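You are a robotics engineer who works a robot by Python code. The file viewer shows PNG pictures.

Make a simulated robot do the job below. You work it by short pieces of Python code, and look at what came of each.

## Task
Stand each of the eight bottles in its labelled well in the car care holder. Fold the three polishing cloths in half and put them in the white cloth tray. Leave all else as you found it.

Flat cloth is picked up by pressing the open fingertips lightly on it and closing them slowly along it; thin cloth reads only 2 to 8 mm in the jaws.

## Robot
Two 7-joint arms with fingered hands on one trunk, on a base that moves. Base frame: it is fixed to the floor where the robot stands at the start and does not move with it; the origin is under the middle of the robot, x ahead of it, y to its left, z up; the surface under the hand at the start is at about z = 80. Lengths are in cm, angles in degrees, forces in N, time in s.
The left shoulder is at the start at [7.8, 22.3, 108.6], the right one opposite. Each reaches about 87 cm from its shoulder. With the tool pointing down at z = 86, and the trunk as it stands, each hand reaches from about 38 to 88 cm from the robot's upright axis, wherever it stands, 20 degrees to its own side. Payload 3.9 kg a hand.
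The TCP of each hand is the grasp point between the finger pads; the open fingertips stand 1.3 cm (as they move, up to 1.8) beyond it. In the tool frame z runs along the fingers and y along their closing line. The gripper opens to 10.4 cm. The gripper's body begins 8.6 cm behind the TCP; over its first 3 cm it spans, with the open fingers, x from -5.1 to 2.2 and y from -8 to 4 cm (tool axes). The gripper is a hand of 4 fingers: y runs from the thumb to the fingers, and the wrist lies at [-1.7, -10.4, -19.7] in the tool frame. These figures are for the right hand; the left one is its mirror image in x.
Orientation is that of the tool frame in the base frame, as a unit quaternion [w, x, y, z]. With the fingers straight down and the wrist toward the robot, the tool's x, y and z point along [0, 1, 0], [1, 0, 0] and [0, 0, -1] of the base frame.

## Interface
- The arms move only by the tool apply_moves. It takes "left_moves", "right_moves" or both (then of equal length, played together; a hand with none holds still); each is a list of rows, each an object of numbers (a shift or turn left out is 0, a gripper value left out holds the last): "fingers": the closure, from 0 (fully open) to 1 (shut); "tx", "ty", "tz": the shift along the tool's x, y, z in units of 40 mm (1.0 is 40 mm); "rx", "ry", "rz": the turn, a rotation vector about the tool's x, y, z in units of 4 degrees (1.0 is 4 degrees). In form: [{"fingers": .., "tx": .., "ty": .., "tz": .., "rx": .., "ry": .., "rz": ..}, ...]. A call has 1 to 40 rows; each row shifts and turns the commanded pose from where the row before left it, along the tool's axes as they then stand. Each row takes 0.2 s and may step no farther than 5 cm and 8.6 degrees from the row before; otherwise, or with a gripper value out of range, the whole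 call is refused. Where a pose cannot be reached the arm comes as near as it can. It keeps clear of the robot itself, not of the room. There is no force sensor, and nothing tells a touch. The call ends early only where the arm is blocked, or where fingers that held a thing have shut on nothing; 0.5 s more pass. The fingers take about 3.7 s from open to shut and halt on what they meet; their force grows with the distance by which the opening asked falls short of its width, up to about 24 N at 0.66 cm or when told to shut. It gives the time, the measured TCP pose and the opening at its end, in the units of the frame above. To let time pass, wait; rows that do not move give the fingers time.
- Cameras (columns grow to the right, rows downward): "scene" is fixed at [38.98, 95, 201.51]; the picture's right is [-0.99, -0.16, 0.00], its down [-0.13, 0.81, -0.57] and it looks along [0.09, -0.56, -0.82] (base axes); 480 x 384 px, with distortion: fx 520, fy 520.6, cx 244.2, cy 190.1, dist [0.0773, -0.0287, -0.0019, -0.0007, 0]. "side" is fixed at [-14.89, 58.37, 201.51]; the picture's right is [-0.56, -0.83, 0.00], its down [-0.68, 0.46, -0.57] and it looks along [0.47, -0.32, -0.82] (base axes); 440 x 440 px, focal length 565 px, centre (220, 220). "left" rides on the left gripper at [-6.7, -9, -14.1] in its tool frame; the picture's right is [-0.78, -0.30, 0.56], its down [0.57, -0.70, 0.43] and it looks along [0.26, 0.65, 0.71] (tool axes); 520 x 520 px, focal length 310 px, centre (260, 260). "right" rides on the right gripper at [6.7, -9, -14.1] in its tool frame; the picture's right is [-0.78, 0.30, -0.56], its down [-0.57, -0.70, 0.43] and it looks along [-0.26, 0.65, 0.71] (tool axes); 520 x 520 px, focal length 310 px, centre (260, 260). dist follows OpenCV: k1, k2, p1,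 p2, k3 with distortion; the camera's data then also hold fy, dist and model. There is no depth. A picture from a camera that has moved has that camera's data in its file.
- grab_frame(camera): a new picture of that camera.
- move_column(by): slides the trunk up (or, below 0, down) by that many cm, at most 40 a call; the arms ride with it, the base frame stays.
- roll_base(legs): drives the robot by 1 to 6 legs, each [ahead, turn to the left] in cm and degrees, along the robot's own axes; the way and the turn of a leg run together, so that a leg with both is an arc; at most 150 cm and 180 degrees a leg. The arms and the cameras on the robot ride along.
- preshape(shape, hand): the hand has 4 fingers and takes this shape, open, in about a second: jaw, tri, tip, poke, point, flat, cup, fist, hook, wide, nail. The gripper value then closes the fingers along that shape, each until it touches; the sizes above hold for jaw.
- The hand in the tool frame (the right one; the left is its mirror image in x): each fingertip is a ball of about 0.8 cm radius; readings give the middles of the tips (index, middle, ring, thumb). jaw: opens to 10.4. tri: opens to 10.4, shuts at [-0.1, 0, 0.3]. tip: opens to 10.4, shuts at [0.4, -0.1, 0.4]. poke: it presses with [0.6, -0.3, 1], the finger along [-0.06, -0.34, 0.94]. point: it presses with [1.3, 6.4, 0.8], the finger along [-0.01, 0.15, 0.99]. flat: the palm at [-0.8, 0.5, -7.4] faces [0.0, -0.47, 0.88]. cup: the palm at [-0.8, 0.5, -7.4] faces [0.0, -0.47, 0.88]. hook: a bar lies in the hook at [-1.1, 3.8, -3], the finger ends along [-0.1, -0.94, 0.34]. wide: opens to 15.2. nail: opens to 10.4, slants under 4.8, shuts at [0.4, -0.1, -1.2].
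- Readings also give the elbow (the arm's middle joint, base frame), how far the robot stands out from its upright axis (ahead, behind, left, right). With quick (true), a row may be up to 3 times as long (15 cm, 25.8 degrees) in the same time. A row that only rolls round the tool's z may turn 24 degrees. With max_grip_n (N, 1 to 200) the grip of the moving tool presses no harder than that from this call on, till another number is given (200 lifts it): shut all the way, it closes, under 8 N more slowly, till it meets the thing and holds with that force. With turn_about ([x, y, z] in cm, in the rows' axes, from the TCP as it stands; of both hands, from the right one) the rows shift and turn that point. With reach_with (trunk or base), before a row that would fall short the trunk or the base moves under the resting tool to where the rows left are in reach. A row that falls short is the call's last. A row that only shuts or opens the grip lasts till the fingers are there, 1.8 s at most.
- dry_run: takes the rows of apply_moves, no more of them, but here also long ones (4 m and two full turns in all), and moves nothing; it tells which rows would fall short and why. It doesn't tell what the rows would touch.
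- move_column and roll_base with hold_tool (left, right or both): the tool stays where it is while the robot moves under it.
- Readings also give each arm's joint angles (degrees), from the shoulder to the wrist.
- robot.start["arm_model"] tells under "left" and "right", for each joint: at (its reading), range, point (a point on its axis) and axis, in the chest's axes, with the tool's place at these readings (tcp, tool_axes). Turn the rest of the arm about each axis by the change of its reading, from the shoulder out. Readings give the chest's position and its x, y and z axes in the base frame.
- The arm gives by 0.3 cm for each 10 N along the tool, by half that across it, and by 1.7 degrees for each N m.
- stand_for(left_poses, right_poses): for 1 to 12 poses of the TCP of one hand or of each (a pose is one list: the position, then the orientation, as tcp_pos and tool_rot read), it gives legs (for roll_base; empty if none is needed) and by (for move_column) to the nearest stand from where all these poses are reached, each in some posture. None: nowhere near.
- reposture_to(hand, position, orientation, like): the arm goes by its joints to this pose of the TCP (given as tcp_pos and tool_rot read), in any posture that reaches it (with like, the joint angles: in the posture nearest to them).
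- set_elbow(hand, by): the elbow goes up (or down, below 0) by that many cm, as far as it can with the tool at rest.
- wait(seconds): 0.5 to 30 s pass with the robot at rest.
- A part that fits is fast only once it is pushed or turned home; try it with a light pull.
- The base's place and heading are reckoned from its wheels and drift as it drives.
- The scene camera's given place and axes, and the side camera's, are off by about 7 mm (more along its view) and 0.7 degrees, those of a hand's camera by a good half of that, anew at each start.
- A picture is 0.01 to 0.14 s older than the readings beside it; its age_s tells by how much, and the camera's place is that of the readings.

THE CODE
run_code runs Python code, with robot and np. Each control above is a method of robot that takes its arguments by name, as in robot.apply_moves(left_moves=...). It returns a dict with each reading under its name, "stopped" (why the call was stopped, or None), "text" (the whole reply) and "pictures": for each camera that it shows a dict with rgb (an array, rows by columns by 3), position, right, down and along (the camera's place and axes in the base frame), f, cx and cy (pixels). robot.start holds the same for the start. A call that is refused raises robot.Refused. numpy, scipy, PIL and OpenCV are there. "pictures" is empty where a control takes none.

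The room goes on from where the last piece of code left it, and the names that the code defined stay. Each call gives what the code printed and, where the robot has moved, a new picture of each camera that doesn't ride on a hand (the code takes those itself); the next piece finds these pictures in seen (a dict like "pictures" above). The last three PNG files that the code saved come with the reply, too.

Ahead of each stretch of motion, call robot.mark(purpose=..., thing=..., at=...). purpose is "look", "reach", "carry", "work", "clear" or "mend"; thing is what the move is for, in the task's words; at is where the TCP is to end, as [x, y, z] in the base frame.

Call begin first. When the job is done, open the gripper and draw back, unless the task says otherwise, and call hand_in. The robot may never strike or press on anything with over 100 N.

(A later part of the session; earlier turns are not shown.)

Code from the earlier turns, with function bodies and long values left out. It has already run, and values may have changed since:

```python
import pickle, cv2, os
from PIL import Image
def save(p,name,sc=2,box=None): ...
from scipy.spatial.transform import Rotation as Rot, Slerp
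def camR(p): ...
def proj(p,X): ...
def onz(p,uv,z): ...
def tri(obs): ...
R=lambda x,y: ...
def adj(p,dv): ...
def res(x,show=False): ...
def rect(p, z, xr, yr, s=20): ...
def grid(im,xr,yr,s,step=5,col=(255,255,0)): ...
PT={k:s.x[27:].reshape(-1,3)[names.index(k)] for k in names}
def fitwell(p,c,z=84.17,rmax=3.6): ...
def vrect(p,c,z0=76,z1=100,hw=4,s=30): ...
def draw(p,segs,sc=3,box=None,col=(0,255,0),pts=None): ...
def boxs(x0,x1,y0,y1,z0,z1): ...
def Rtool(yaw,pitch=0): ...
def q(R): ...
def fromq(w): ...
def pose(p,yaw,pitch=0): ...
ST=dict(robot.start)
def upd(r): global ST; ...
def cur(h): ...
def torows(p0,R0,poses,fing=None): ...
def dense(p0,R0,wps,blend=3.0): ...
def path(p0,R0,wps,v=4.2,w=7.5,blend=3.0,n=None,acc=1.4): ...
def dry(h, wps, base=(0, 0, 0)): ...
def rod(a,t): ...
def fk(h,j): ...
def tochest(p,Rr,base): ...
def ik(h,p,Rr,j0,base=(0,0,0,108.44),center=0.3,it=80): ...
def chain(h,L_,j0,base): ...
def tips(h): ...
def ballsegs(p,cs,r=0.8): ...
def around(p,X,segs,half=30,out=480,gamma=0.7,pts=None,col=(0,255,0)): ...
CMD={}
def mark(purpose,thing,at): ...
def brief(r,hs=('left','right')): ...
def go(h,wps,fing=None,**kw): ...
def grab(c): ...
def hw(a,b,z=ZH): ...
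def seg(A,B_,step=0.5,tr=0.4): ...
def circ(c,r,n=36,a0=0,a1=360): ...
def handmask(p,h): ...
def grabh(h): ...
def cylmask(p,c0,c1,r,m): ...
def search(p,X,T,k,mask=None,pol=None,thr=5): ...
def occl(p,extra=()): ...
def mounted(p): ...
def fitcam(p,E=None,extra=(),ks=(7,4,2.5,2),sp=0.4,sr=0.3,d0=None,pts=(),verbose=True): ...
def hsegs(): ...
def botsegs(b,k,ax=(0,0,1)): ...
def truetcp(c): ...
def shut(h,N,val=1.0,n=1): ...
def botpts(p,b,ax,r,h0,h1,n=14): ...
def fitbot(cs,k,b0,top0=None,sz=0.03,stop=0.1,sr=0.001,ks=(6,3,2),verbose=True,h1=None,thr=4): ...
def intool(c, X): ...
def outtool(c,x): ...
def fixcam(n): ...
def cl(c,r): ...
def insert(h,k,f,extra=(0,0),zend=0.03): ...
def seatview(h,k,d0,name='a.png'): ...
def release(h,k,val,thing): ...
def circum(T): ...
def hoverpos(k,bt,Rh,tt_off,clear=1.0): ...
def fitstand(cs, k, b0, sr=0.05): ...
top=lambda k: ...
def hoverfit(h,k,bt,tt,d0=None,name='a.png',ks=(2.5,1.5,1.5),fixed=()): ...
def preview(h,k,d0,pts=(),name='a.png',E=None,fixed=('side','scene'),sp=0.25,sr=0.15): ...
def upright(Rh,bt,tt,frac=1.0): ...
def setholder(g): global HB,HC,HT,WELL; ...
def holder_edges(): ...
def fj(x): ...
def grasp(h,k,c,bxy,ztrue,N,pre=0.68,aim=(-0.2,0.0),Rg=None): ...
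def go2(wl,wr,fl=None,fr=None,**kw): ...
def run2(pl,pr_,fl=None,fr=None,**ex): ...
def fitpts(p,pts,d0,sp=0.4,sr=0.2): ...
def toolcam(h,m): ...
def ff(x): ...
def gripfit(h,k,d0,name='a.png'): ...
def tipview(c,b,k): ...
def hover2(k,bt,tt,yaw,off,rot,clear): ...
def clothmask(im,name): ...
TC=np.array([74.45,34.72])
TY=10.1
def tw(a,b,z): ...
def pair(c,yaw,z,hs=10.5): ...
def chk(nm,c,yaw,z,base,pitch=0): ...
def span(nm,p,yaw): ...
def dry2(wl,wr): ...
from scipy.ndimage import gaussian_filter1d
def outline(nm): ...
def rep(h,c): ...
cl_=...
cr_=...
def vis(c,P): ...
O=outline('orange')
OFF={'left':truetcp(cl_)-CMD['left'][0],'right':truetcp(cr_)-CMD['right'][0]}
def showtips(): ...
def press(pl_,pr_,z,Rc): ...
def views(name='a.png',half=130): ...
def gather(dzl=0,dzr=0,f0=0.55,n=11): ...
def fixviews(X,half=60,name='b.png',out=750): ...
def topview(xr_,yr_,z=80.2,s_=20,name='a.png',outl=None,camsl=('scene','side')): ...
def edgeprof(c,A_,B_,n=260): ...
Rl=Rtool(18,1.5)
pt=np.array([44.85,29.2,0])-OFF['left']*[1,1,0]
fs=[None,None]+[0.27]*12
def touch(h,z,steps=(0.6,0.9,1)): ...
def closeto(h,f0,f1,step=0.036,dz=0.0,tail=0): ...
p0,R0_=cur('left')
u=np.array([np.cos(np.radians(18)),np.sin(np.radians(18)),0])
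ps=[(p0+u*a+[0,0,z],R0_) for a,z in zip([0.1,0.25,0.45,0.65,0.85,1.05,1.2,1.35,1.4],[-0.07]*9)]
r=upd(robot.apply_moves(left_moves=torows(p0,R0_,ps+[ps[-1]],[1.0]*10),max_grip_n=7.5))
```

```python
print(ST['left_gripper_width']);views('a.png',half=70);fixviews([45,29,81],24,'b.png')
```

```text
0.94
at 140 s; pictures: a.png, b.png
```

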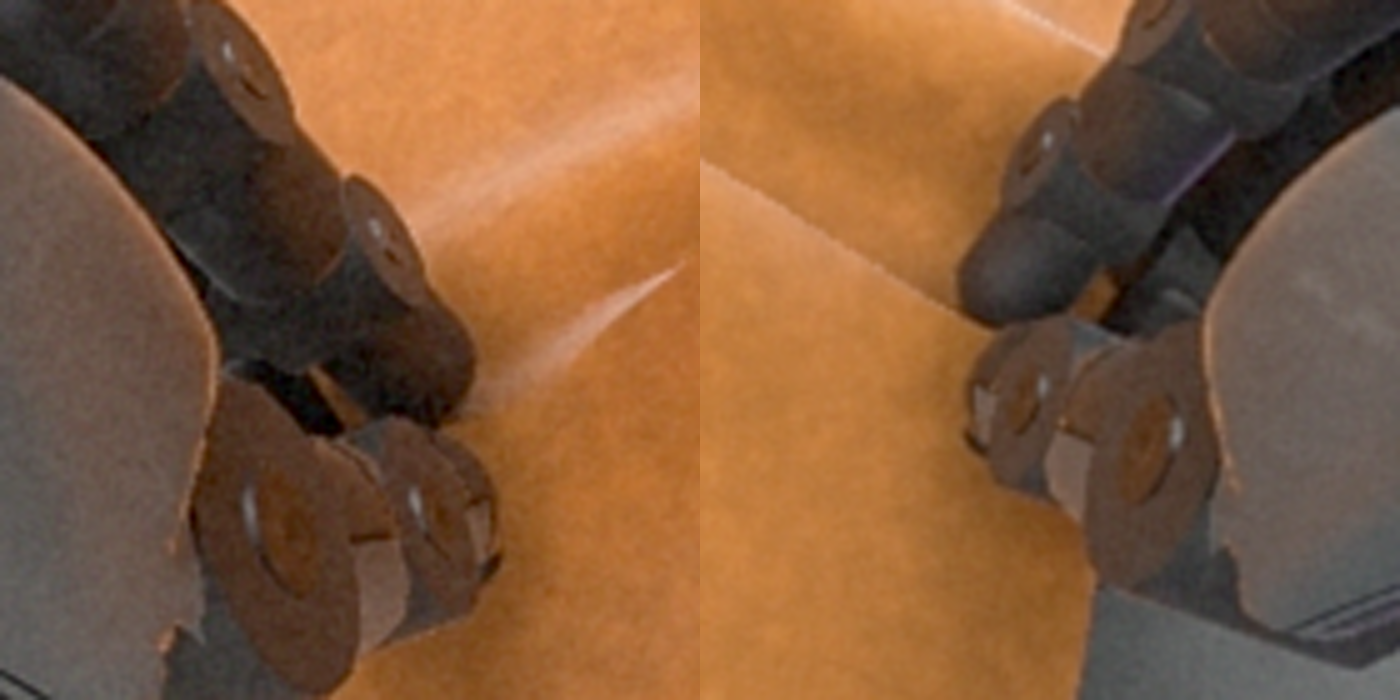

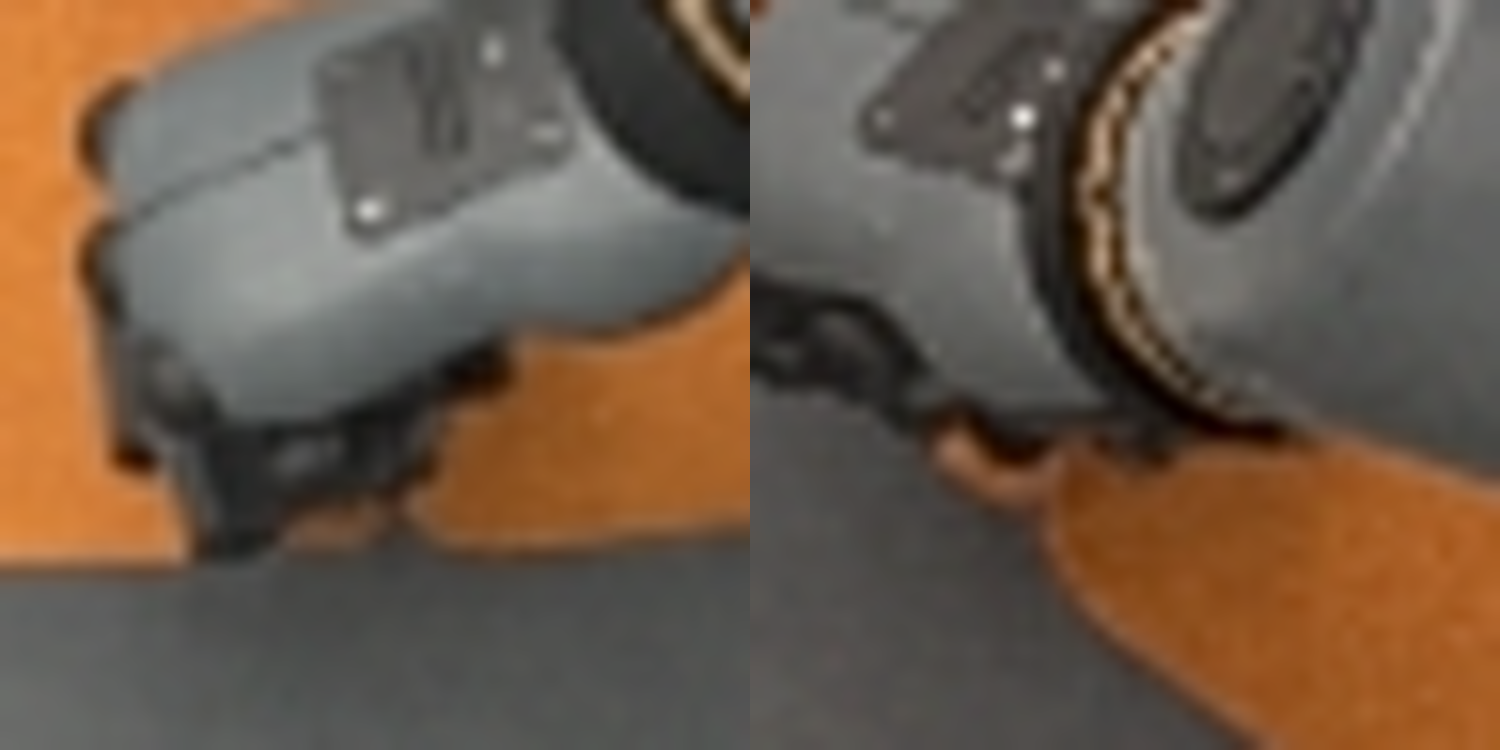

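```python
(pL,RL),(pR,RR)=CMD['left'],CMD['right']
zs=[0,0,0.05,0.15,0.4,0.9,1.6,2.3,2.8,3.0]
r=run2([(pL+[0,0,z],RL) for z in zs],[(pR+[0,0,z],RR) for z in zs],1.0,1.0,max_grip_n=200);showtips()
views('b.png',half=160);fixviews([47,19,82],70,'a.png')
```

```text
t 142.2 stopped None chest z 123.35
left [46.41 30.04 84.34] yaw 17.8 zaxis [0.024, 0.005, -1.0] w 0.0 j [14, 52, -54, 124, 5, -68, 67] elb [5.0, 46.0, 105.0] err [ 0.02  0.01 -0.04]
right [51.78  9.53 84.33] yaw 10.9 zaxis [0.021, 0.006, -1.0] w 0.43 j [49, 51, -70, 119, -156, 83, -89] elb [48.0, -27.0, 113.0] err [-0.09 -0.01  0.09]
left [[-0.75, -0.03, 0.3], [1.09, -0.62, 0.03], [-0.12, -1.45, 0.11]] w 0.0
right [[0.81, 0.99, 0.37], [-1.09, 0.71, 0.32], [0.1, -0.3, -0.05]] w 0.43
at 142 s; pictures: scene, side, b.png, a.png
```

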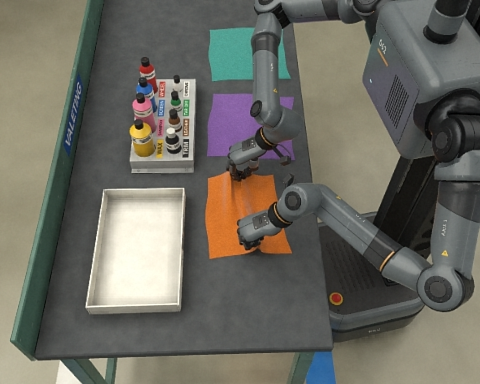

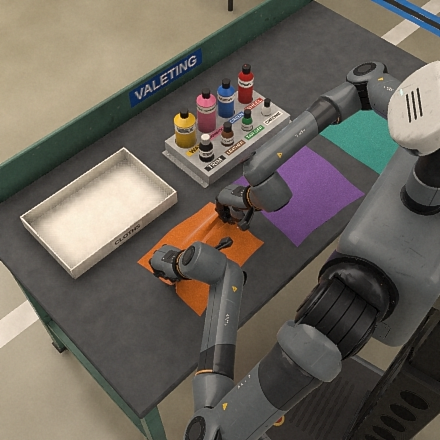

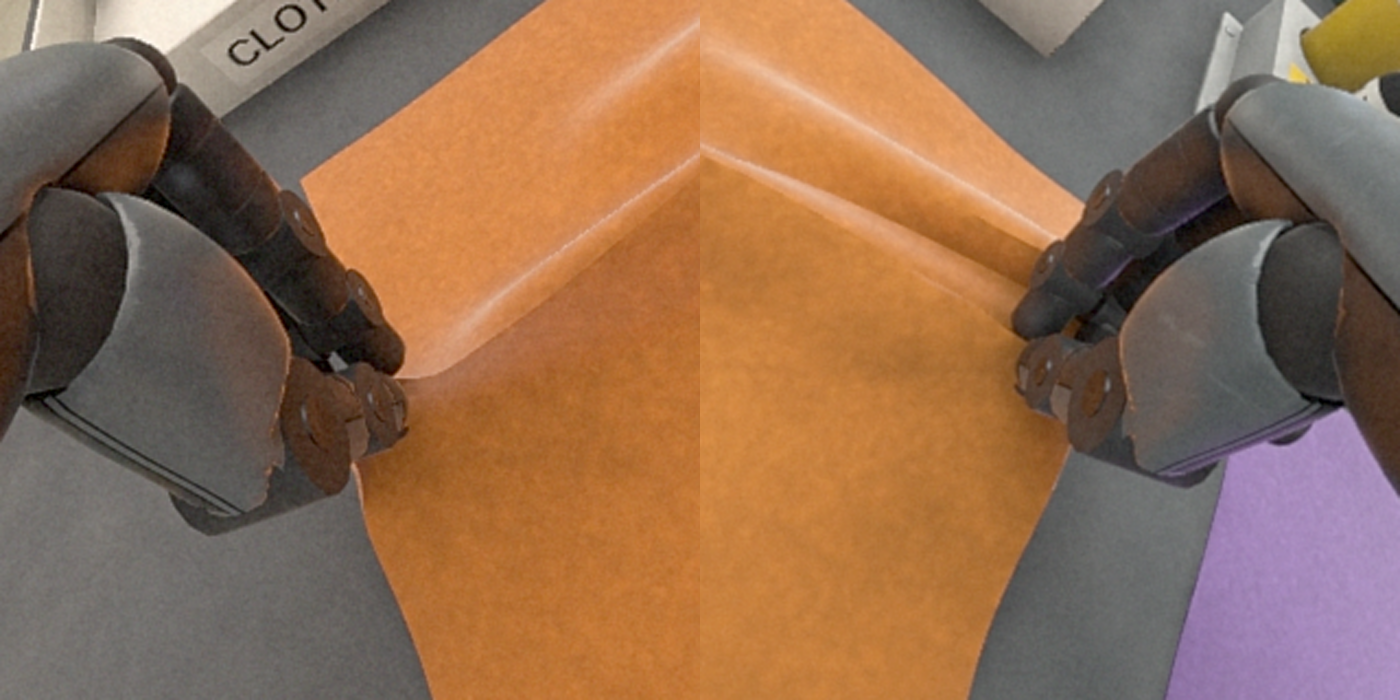

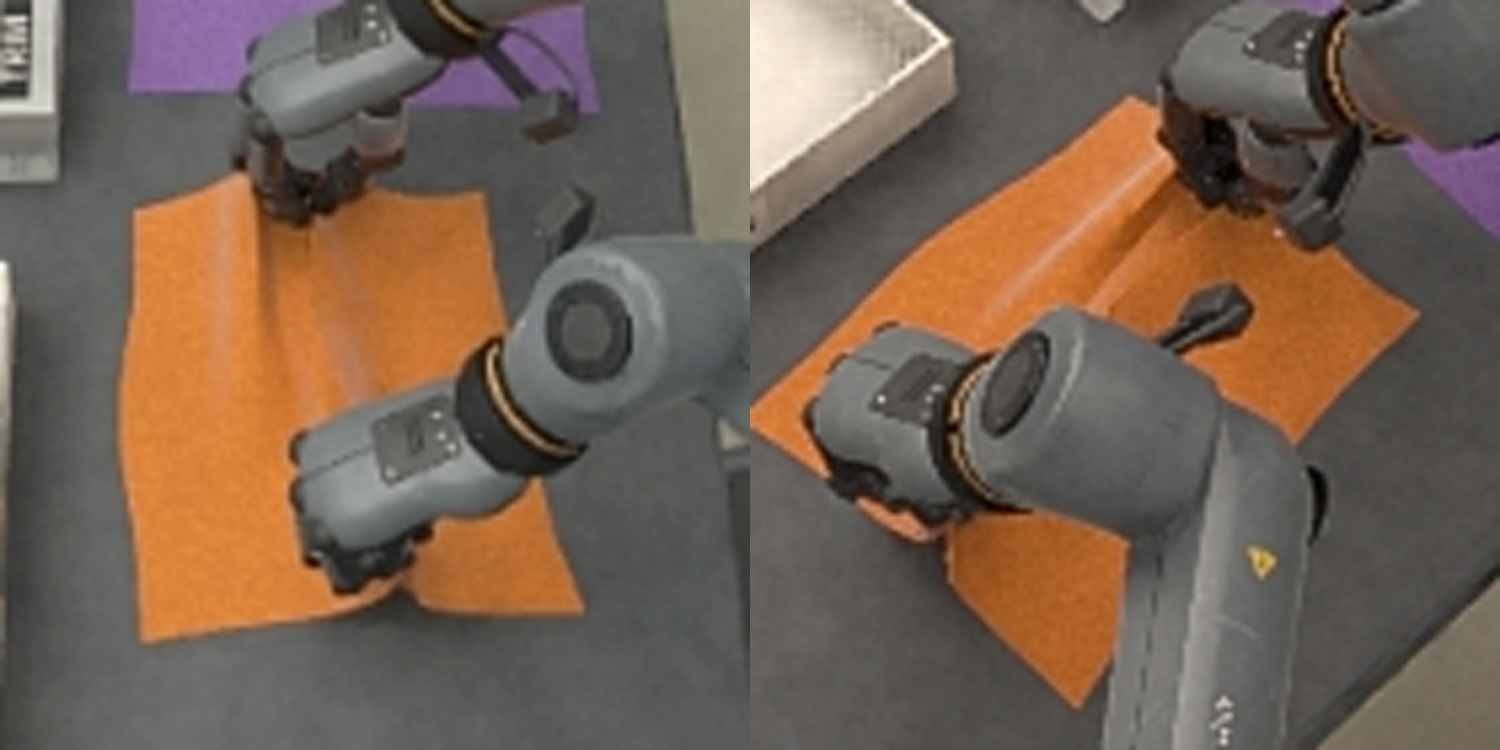

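```python
PP={'left':np.array([0.1,-0.9,0.3]),'right':np.array([0,0.3,0.3])}
def pinchpos(h): return CMD[h][0]+OFF[h]+CMD[h][1].apply(PP[h])
def both(c,yaw,z,hs,pitch=1.0,dzl=0):
    a,b=pair(c,yaw,z,hs);Rr=Rtool(yaw,pitch);a=a+[0,0,dzl]
    return (a-OFF['left']-Rr.apply(PP['left']),Rr),(b-OFF['right']-Rr.apply(PP['right']),Rr)
def gopair(wl,wr,**kw):
    ex={k:kw.pop(k) for k in list(kw) if k in('max_grip_n','fl','fr')}
    # one common timing for both hands, so that the cloth keeps its span
    (pl0,Rl0),(pr0,Rr0)=CMD['left'],CMD['right']
    Pl,us,sl=dense(pl0,Rl0,wl,0.0);Pr,us2,sr=dense(pr0,Rr0,wr,0.0)
    k=kw.get('smooth',6)
    def sm(P): 
        Q=gaussian_filter1d(np.vstack([2*P[0]-P[1:3*k+1][::-1],P,2*P[-1]-P[-3*k-1:-1][::-1]]),k,axis=0)[3*k:-3*k];Q[0]=P[0];Q[-1]=P[-1];return Q
    if k: Pl,Pr=sm(Pl),sm(Pr)
    v=kw.get('v',2.0);a=min(1,kw.get('acc',0.5)/v)
    d=np.maximum(np.linalg.norm(np.diff(Pl,axis=0),axis=1),np.linalg.norm(np.diff(Pr,axis=0),axis=1))/v
    Rs=sl(us);d=np.maximum(d,np.degrees((Rs[:-1].inv()*Rs[1:]).magnitude())/6)
    S_=np.r_[0,np.cumsum(d+1e-9)];N=1
    prof=lambda N:np.minimum(1,np.minimum((np.arange(N)+.5)*a,(N-np.arange(N)-.5)*a))
    while prof(N).sum()<S_[-1]: N+=1
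    sv=np.cumsum(prof(N))/prof(N).sum()*S_[-1]
    I=lambda P:np.stack([np.interp(sv,S_,P[:,j]) for j in range(3)],1);uu=np.interp(sv,S_,us)
    return run2(list(zip(I(Pl),[sl(x) for x in uu])),list(zip(I(Pr),[sr(x) for x in uu])),**ex)
print(pinchpos('left'),pinchpos('right'),np.linalg.norm(pinchpos('left')-pinchpos('right')))
w1=both((49.5,19.8),15,90,10.15);w2=both((54,21),12,97.5,10.15)
print(dry2([w1[0],w2[0]],[w1[1],w2[1]]).split('\n')[0])
mark('work','orange polishing cloth',w2[0][0])
r=gopair([w1[0],w2[0]],[w1[1],w2[1]],v=1.6,acc=0.4);showtips()
save(grabh('left'),'l.png',1.6);save(grabh('right'),'r.png',1.6);fixviews([53,21,91],60,'a.png')
```

```text
[45.37 29.48 84.12] [51.84  9.93 84.13] 20.595467671111813
every row is in reach
t 145.6 stopped None chest z 123.24
left [52.89 31.43 97.66] yaw 12.1 zaxis [0.016, 0.0, -1.0] w 0.0 j [31, 53, -43, 126, 30, -79, 56] elb [13.0, 48.0, 109.0] err [-0.04  0.04 -0.09]
right [56.09 10.71 97.69] yaw 12.3 zaxis [0.012, -0.002, -1.0] w 0.43 j [60, 57, -58, 120, -137, 88, -100] elb [50.0, -27.0, 119.0] err [-0.05  0.04  0.07]
left [[-0.75, -0.03, 0.3], [1.09, -0.62, 0.03], [-0.1, -1.42, 0.19]] w 0.0
right [[0.81, 0.99, 0.37], [-1.09, 0.71, 0.32], [0.1, -0.3, -0.05]] w 0.43
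at 147 s; pictures: scene, side, l.png, r.png, a.png
```

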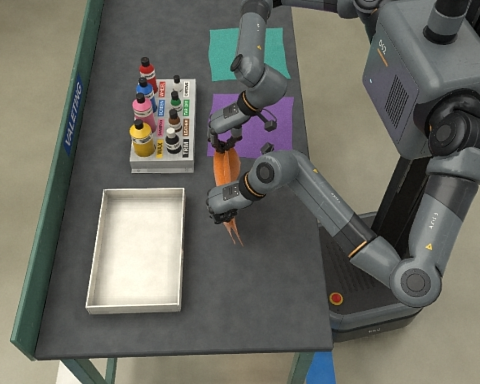

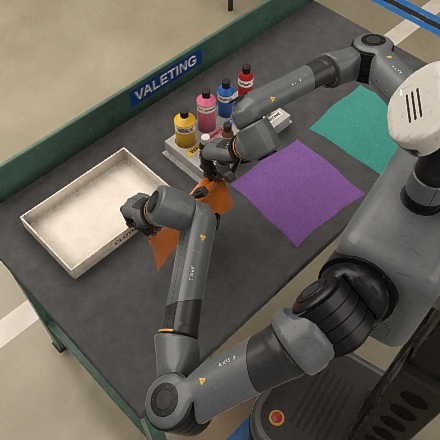

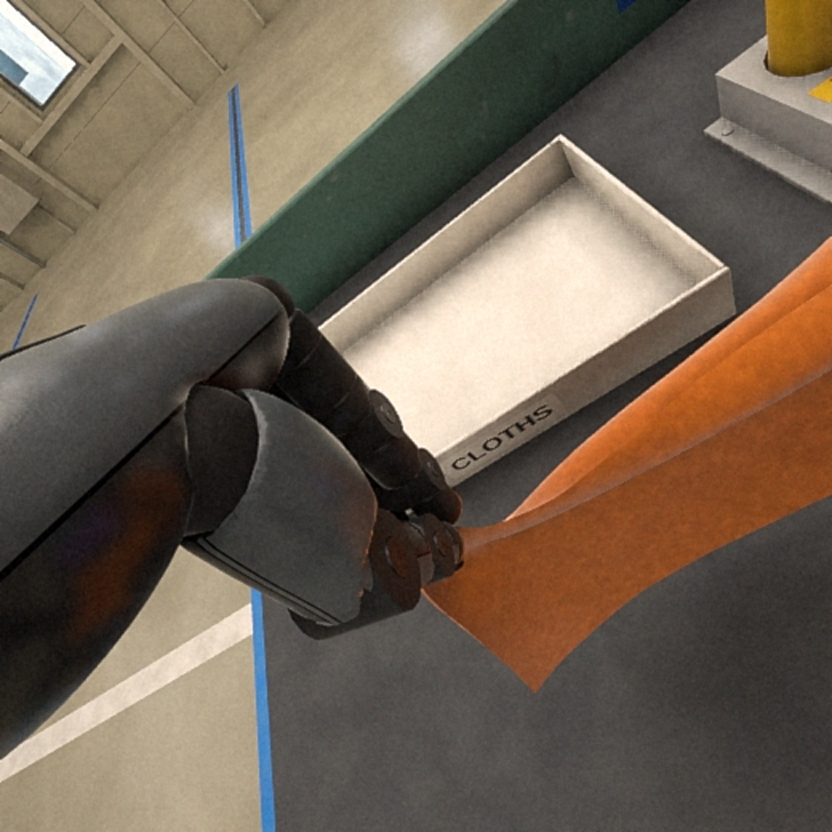

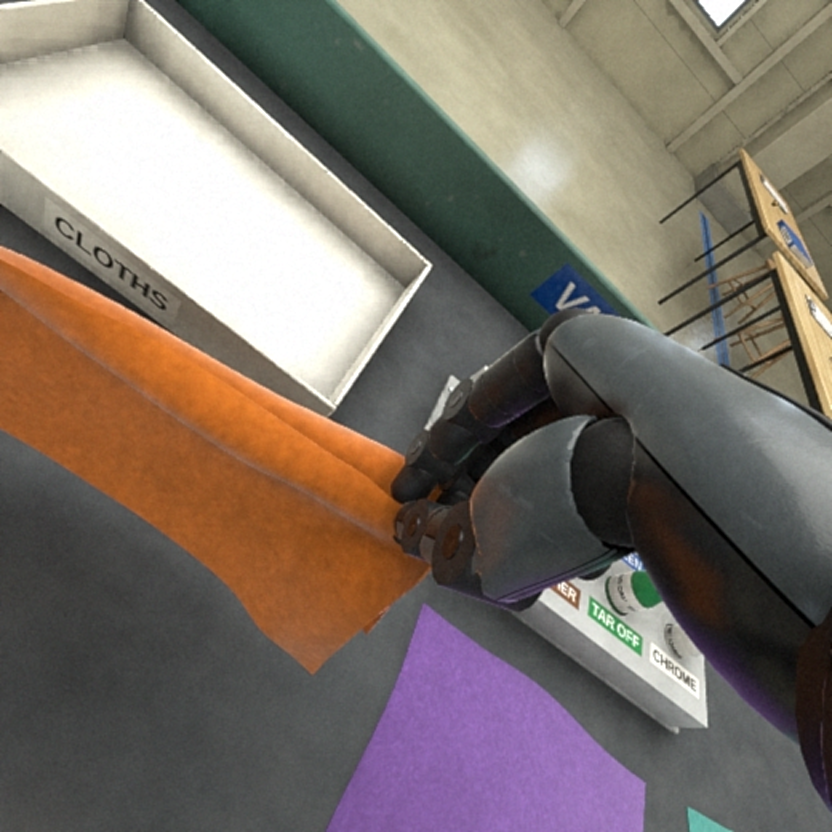

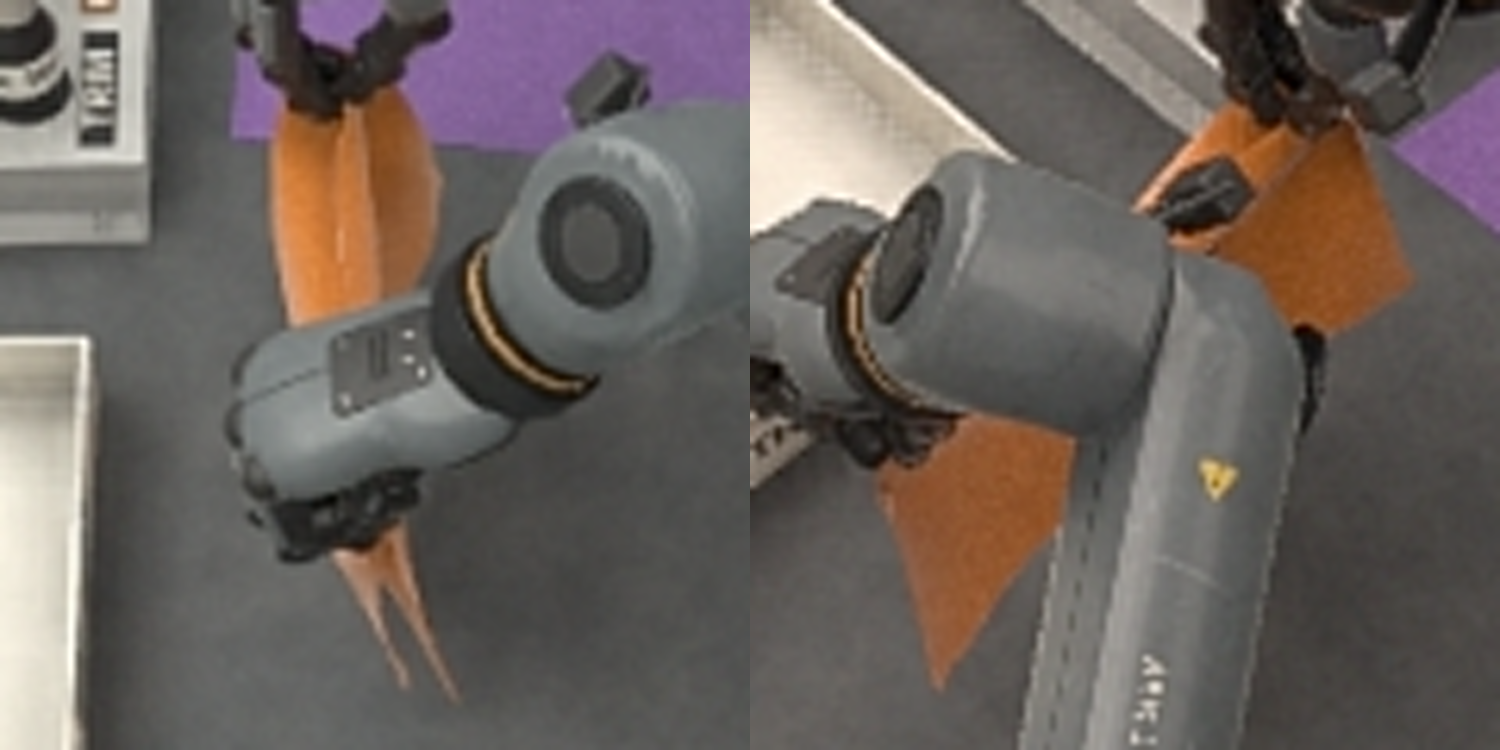

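```python
def org(p,X,half):
    uv=proj(p,X)[0];H,Wd=p['rgb'].shape[:2];return np.array([int(np.clip(uv[0]-half,0,Wd-2*half)),int(np.clip(uv[1]-half,0,H-2*half))])
scn=fixcam('scene');sdn=fixcam('side');pl=grabh('left');pr=grabh('right')
cl2=adj(mounted(pl),cl_['d']);cr2=adj(mounted(pr),cr_['d'])
o1=org(scn,np.array([53,21,91.]),60);o2=org(sdn,np.array([53,21,91.]),60)
print('NL',tri([(cl2,np.array([536,693])/1.6),(scn,o1+np.array([459,703])/6.25),(sdn,o2+np.array([190,692])/6.25)]))
print('NR',tri([(cr2,np.array([313,674])/1.6),(sdn,o2+np.array([668,283])/6.25)]))
for z in(84,85,86,87): print('FL',onz(scn,o1+np.array([408,690])/6.25,z),'FR?',onz(cr2,np.array([367,633])/1.6,z+2))
print(pinchpos('left'),pinchpos('right'))
Image.fromarray(np.hstack([around(pr,pinchpos('right')+[0,3,-4],[],110,800),around(scn,pinchpos('right')+[0,3,-3],[],30,800)])).save('a.png')
```

```text
NL (array([47.76, 32.91, 86.23]), [[-0.3, -0.8], [0.2, 0.0], [0.0, 0.0]])
NR (array([52.32,  7.74, 87.6 ]), [[-0.3, -0.5], [0.2, -0.0]])
FL [50.14 31.42 84.  ] FR? [56.24  5.88 86.  ]
FL [50.05 31.96 85.  ] FR? [55.8   6.26 87.  ]
FL [49.95 32.5  86.  ] FR? [55.36  6.64 88.  ]
FL [49.85 33.04 87.  ] FR? [54.92  7.01 89.  ]
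[51.89 30.93 97.5 ] [56.11 11.07 97.5 ]
at 147 s; pictures: a.png
```

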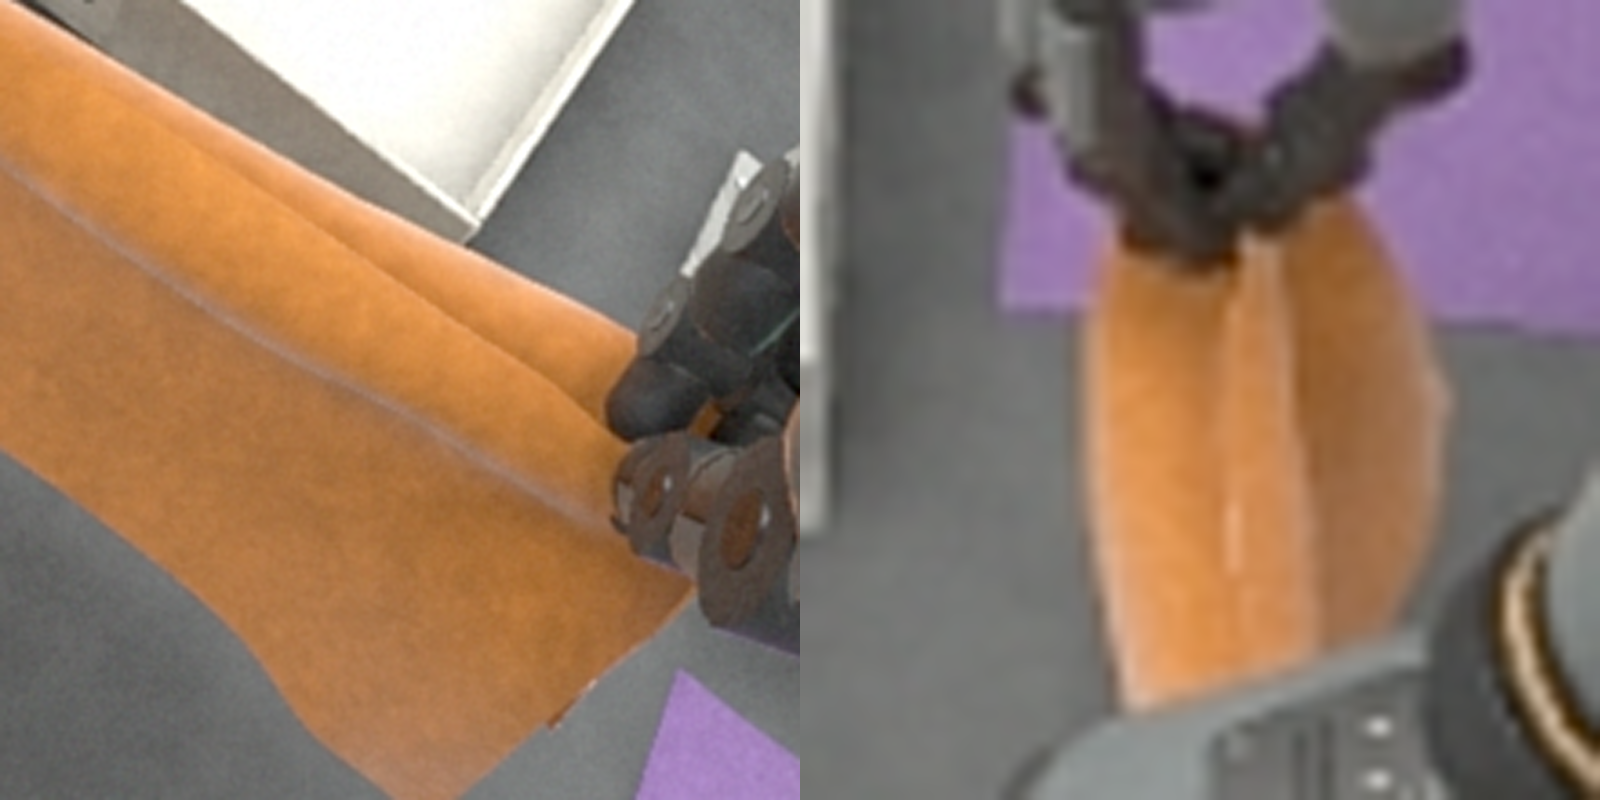

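```python
hd=np.radians(ST['robot x, y, heading'][2]);dv=9.5*np.array([np.cos(hd),np.sin(hd)])
st=tw(-2.0,0,0)[:2]
mark('carry','orange polishing cloth',np.r_[pair(tw(5.5,0,0),TY,0,10.15)[0][:2],83.5])
w1=both((57,23.5),11.5,100,10.15);w2=both(st-dv,TY,100,10.15)
r=gopair([w1[0],w2[0]],[w1[1],w2[1]],v=2.0,acc=0.4)
r=upd(robot.roll_base(legs=[[9.5,0]]));CMD['left']=cur('left');CMD['right']=cur('right');brief(r);print(ST['robot x, y, heading']);showtips()
pl=grabh('left');pr=grabh('right')
save(pl,'l.png',1.6);save(pr,'r.png',1.6);fixviews(tw(-2,0,88),75,'a.png')
```

```text
t 149.5 stopped None chest z 123.27
left [ 62.85  41.47 100.16] yaw 10.1 zaxis [0.015, 0.006, -1.0] w 0.0 j [45, 50, -40, 100, 45, -70, 37] elb [18.0, 48.0, 112.0] err [-0.04  0.11 -0.09]
right [ 65.41  20.61 100.18] yaw 10.2 zaxis [0.021, 0.003, -1.0] w 0.43 j [71, 39, -60, 88, -137, 84, -109] elb [52.0, -17.0, 120.0] err [-0.02  0.06  0.06]
t 151.3 stopped None chest z 123.29
left [ 71.76  44.79 100.07] yaw 10.0 zaxis [0.014, 0.004, -1.0] w 0.0 j [45, 50, -40, 100, 44, -70, 37] elb [27.0, 51.0, 112.0] err [0. 0. 0.]
right [ 74.26  23.96 100.09] yaw 10.1 zaxis [0.014, 0.001, -1.0] w 0.43 j [71, 39, -59, 88, -136, 84, -109] elb [61.0, -14.0, 120.0] err [0. 0. 0.]
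[15.75, 3.7, 21.3]
left [[-0.75, -0.03, 0.3], [1.09, -0.62, 0.03], [-0.1, -1.42, 0.19]] w 0.0
right [[0.81, 0.99, 0.37], [-1.09, 0.71, 0.32], [0.1, -0.3, -0.05]] w 0.43
at 153 s; pictures: scene, side, l.png, r.png, a.png
```

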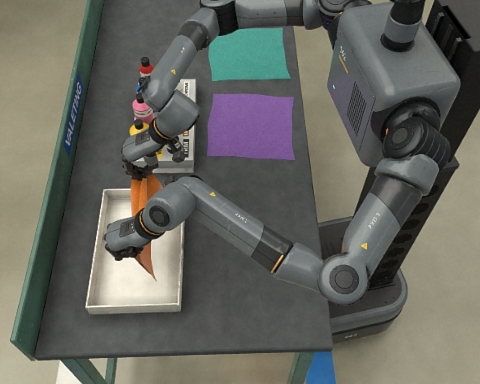

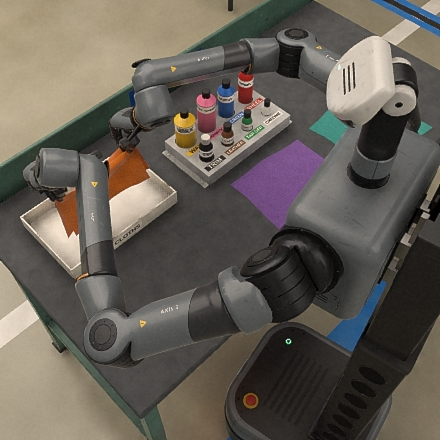

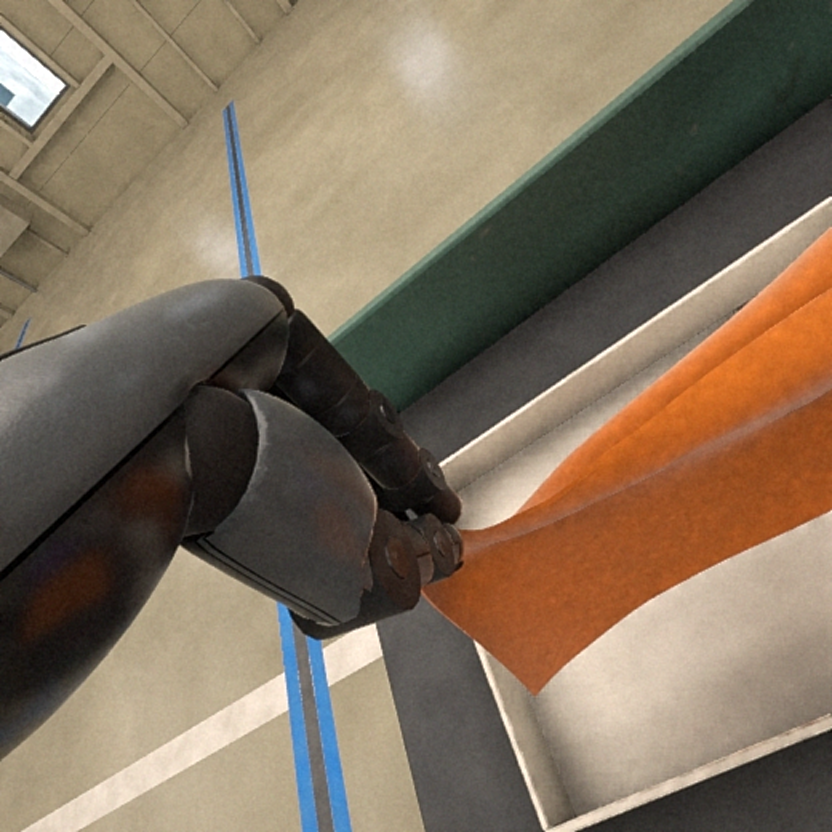

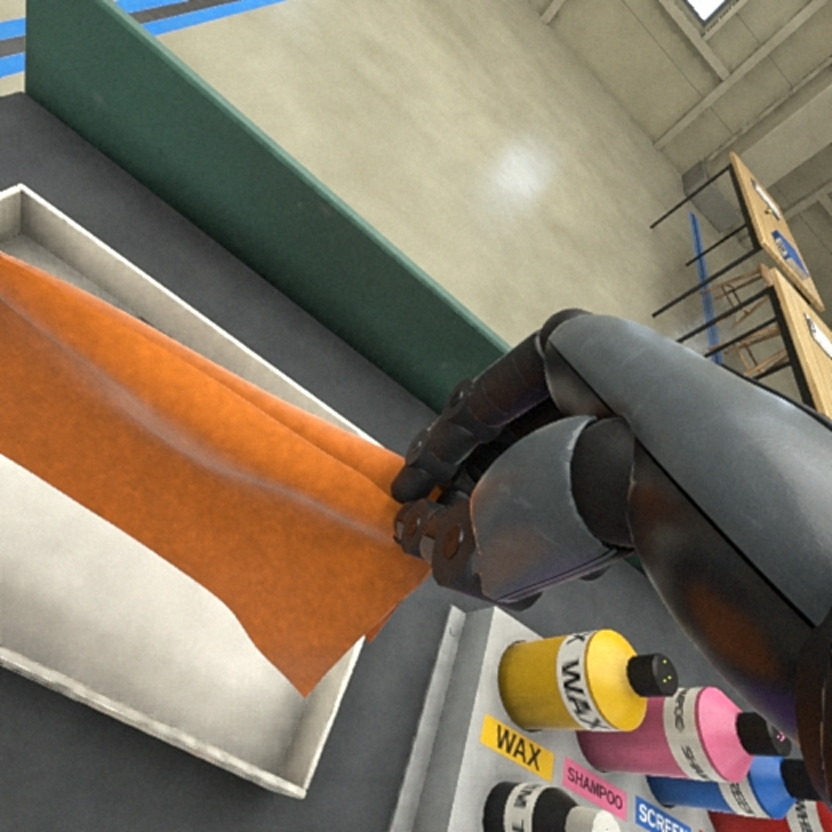

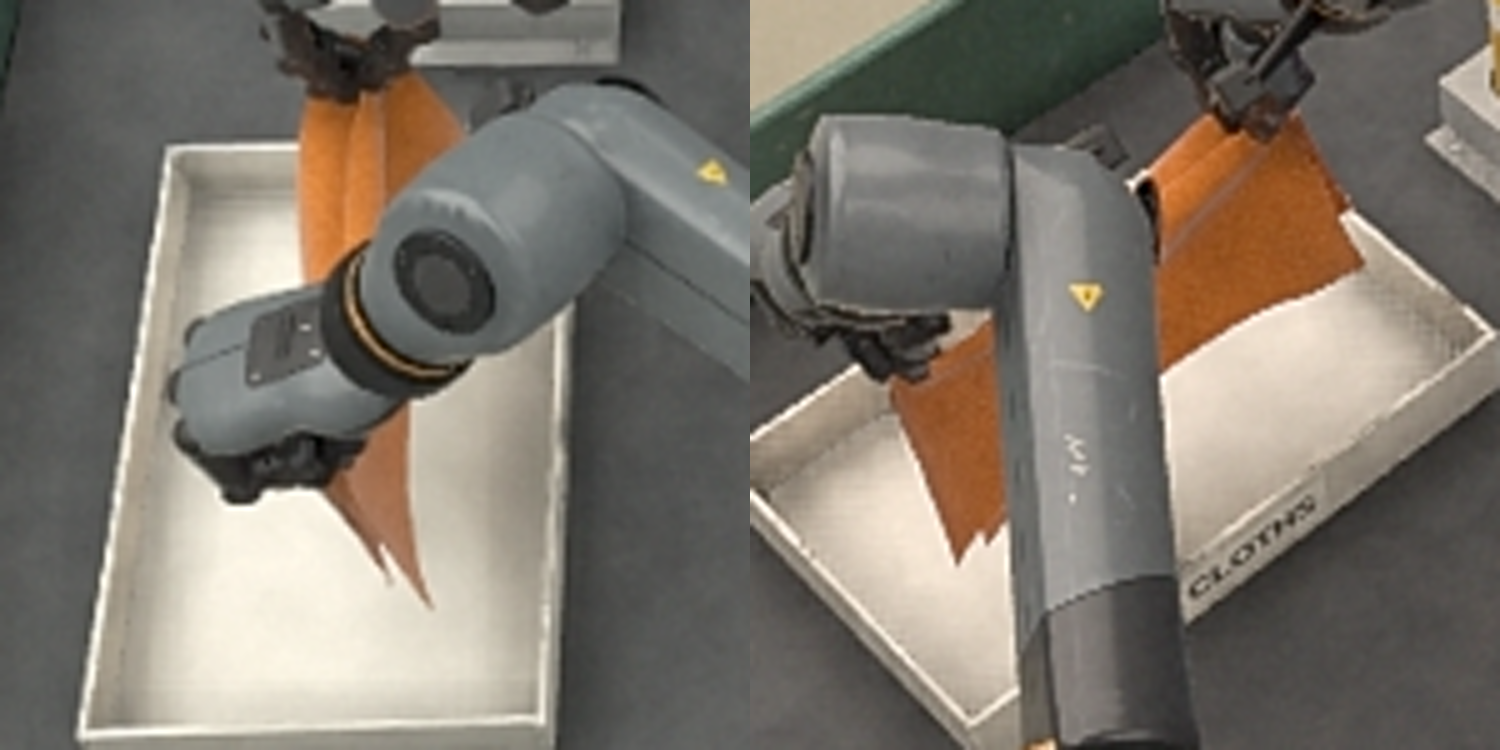

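```python
def tray(X):
    t=np.radians(TY);d=np.asarray(X)[:2]-TC;return np.array([d[0]*np.cos(t)+d[1]*np.sin(t),-d[0]*np.sin(t)+d[1]*np.cos(t),X[2]])
scn=fixcam('scene');sdn=fixcam('side')
cr2=fitpts(mounted(pr),[(PT['tFL'],np.array([20,185])/1.6),(PT['tNR'],np.array([305,798])/1.6),(PT['hFL'],np.array([495,607])/1.6)],cr_['d'],sp=np.array([.6,.6,.15]),sr=0.3)
cl2=adj(mounted(pl),cl_['d']);cl2['d']=cl_['d']
rep('right',cr2);print(proj(cl2,PT['tNL'])*1.6)
o1=org(scn,tw(-2,0,88),75);o2=org(sdn,tw(-2,0,88),75)
for nm,ob in(('NL',[(scn,o1+np.array([434,608])/5),(sdn,o2+np.array([208,567])/5)]),('FL',[(scn,o1+np.array([390,585])/5),(sdn,o2+np.array([239,546])/5)]),('NR',[(cr2,np.array([305,697])/1.6),(sdn,o2+np.array([614,266])/5)]),('FR',[(cr2,np.array([371,642])/1.6),(sdn,o2+np.array([596,210])/5)])):
    X,e=tri(ob);print(nm,tray(X),e)
print(tray(pinchpos('left')),tray(pinchpos('right')))
# tray floor height
for z in(80.3,80.55,80.8): print(z,tray(onz(cl_,np.array([584,35])/2,z)),tray(onz(cl_,np.array([262,338])/2,z)))
```

```text
cam [-0.64  0.66  0.12 -0.23 -0.01  0.46] res [ 0.6  0.4 -0.7  0.9  0.2 -1.7]
right true tcp [ 73.67  24.65 100.24] true-told [-0.59  0.69  0.15] tips [[74.5, 25.63, 99.88], [74.57, 23.71, 99.93], [73.36, 24.7, 100.28]]
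[[551.98 855.24]]
NL [-5.85 12.9  88.62] [[-0.0, -0.1], [-0.0, 0.1]]
FL [-3.07  9.99 84.7 ] [[0.3, 0.7], [0.2, -0.7]]
NR [ -8.36 -11.15  92.98] [[-2.7, -1.7], [0.6, -0.5]]
FR [ -5.56 -12.54  93.89] [[-4.1, -1.6], [0.8, -0.9]]
[-1.98 10.15 99.82] [ -2.04 -10.17  99.97]
80.3 [ 11.17 -16.5   80.3 ] [10.77 16.5  80.3 ]
80.55 [ 10.47 -16.36  80.55] [10.08 16.19 80.55]
80.8 [  9.78 -16.21  80.8 ] [ 9.39 15.88 80.8 ]
at 154 s; pictures: none, as the robot has not moved
```

```python
dO=(truetcp(cr2)-CMD['right'][0])-OFF['right'];dO[2]=0;print(dO)
for h in OFF: OFF[h]=OFF[h]+dO
def trw(lst,hs=10.15,b=0,pitch=1.0):
    w=[both(tw(a,b,0),TY,z,hs,pitch) for a,z in lst];return [x[0] for x in w],[x[1] for x in w]
wl,wr=trw([(-3.6,97),(-3.6,95.6),(-0.8,91.8),(0.7,90)])
r=gopair(wl,wr,v=1.0,acc=0.3)
def look(X,half=65):
    pl=grabh('left');pr=grabh('right')
    Image.fromarray(np.hstack([cv2.resize(np.asarray(p['rgb']),None,fx=1.5,fy=1.5,interpolation=cv2.INTER_CUBIC) for p in(pl,pr)])).save('b.png');fixviews(X,half,'a.png')
look(tw(-2,0,85))
```

```text
[-0.26  0.36  0.  ]
t 158.0 stopped None chest z 123.29
left [74.66 44.88 90.33] yaw 10.0 zaxis [0.015, 0.006, -1.0] w 0.0 j [43, 41, -46, 85, 38, -58, 35] elb [29.0, 48.0, 109.0] err [ 0.   -0.03  0.08]
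right [77.14 24.07 90.2 ] yaw 10.1 zaxis [0.015, 0.003, -1.0] w 0.43 j [66, 34, -65, 77, -142, 72, -109] elb [60.0, -13.0, 116.0] err [-0.07 -0.03  0.08]
at 158 s; pictures: scene, side, b.png, a.png
```

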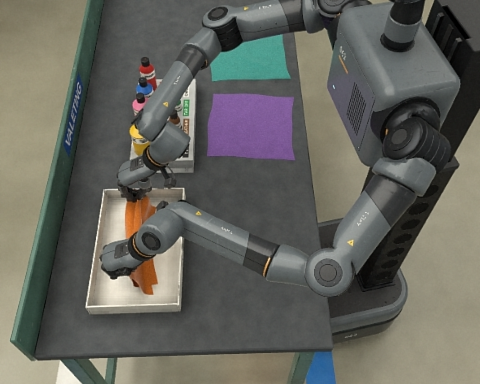

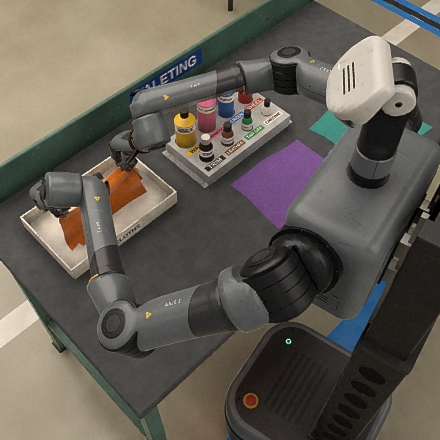

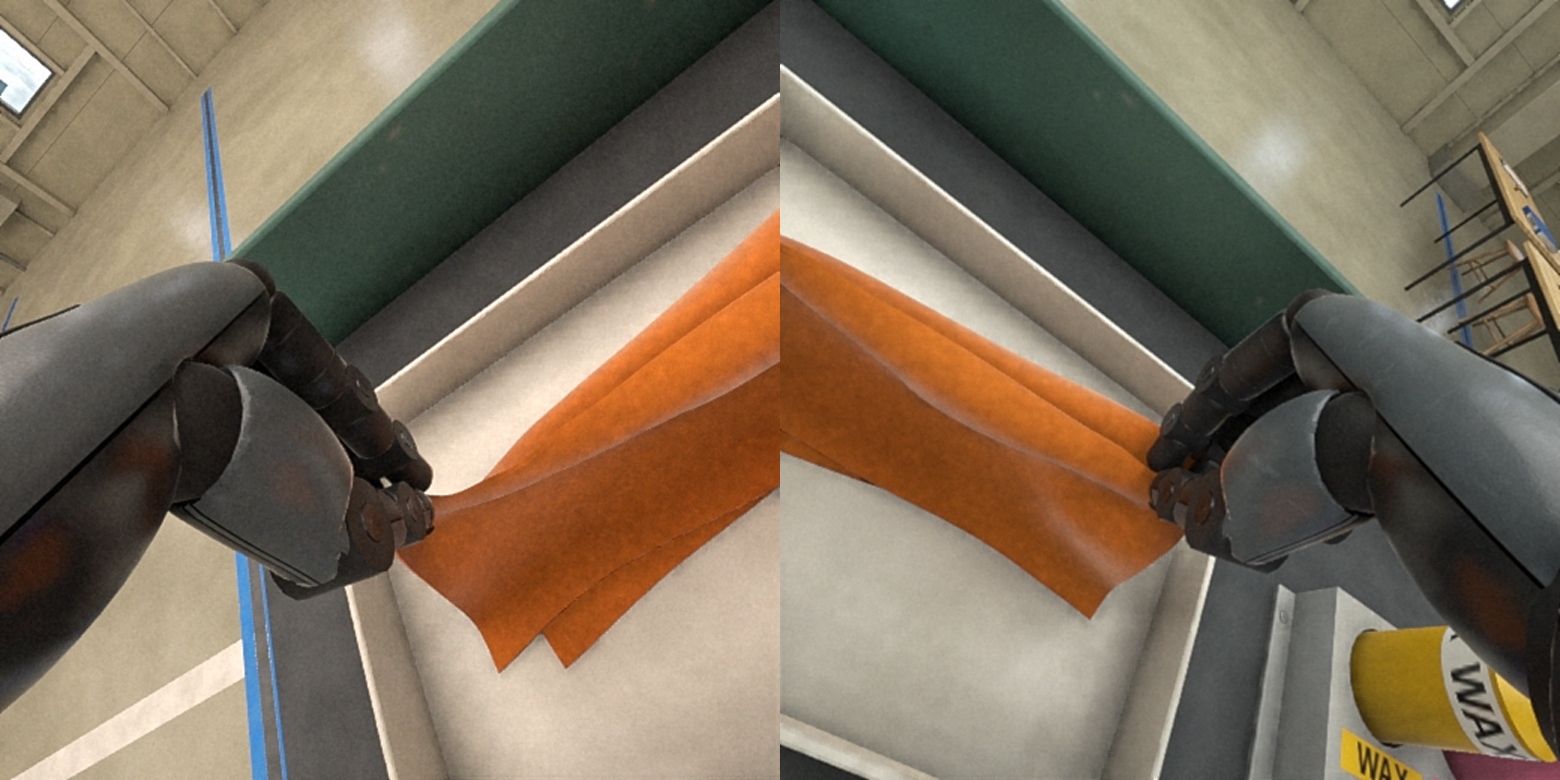

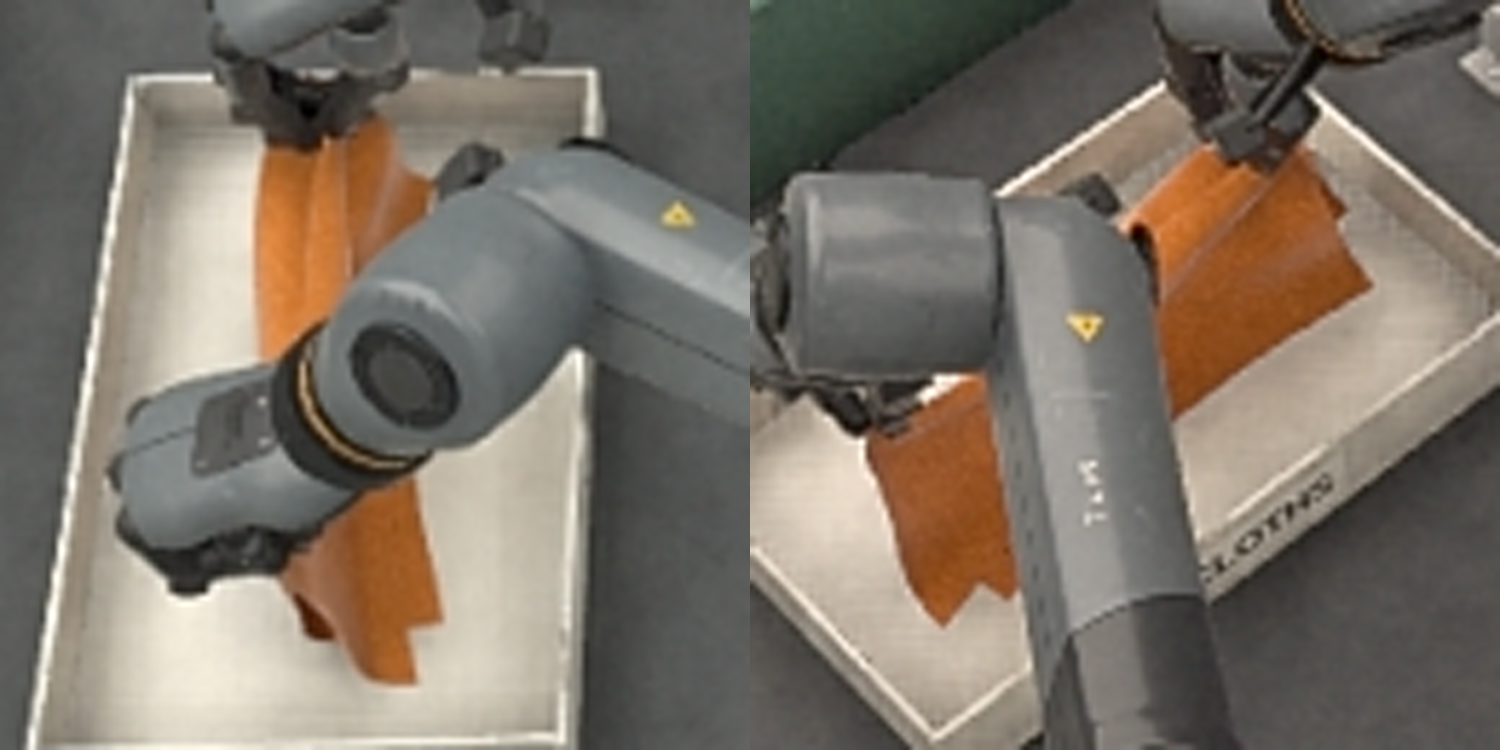

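```python
ZY=80.6
def handcam(h):
    p=grabh(h);d=np.r_[CMD[h][0]+OFF[h]-p['tcp'][0],{'left':[-0.7,-0.1,0.35],'right':[-0.15,0,0.5]}[h]]
    d[:3]-=np.cross(np.radians(d[3:]),p['tcp'][0]-p['position']);c=adj(mounted(p),d);c['d']=d;return c
cl2,cr2=handcam('left'),handcam('right');scn=fixcam('scene');sdn=fixcam('side')
o1=org(scn,tw(-2,0,85),65);o2=org(sdn,tw(-2,0,85),65);k=750/130
for nm,ob in(('NL',[(cl2,np.array([499,672])/1.5),(scn,o1+np.array([417,684])/k),(sdn,o2+np.array([193,629])/k)]),('FL',[(cl2,np.array([567,668])/1.5),(scn,o1+np.array([443,622])/k),(sdn,o2+np.array([258,601])/k)]),('NR',[(cr2,np.array([311,619])/1.5),(sdn,o2+np.array([625,286])/k)])):
    X,e=tri(ob);print(nm,tray(X),e)
for z in(80.6,82,84,86): print('FR',tray(onz(sdn,o2+np.array([598,208])/k,z)))
print(tray(pinchpos('left')),tray(pinchpos('right')))
Image.fromarray(np.hstack([around(sdn,pinchpos('right')+[0,0,-4],[],28,800,gamma=0.6),around(scn,pinchpos('right')+[0,0,-3],[],28,800,gamma=0.6)])).save('a.png')
Image.fromarray(around(cr2,pinchpos('right')+[0,2,-3],[],110,1100,gamma=0.6)).save('b.png')
```

```text
NL [-4.02 12.73 80.78] [[2.2, 0.4], [0.3, 0.0], [-0.7, -0.2]]
FL [-4.91  9.86 80.78] [[1.9, 0.0], [0.2, -0.1], [-0.6, -0.0]]
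NR [ -2.83 -13.11  80.56] [[-0.0, -0.0], [0.0, -0.0]]
FR [  1.65 -15.24  80.6 ]
FR [  0.66 -14.61  82.  ]
FR [ -0.75 -13.72  84.  ]
FR [ -2.17 -12.82  86.  ]
[ 0.7  10.15 90.  ] [  0.7  -10.15  90.  ]
at 158 s; pictures: a.png, b.png
```

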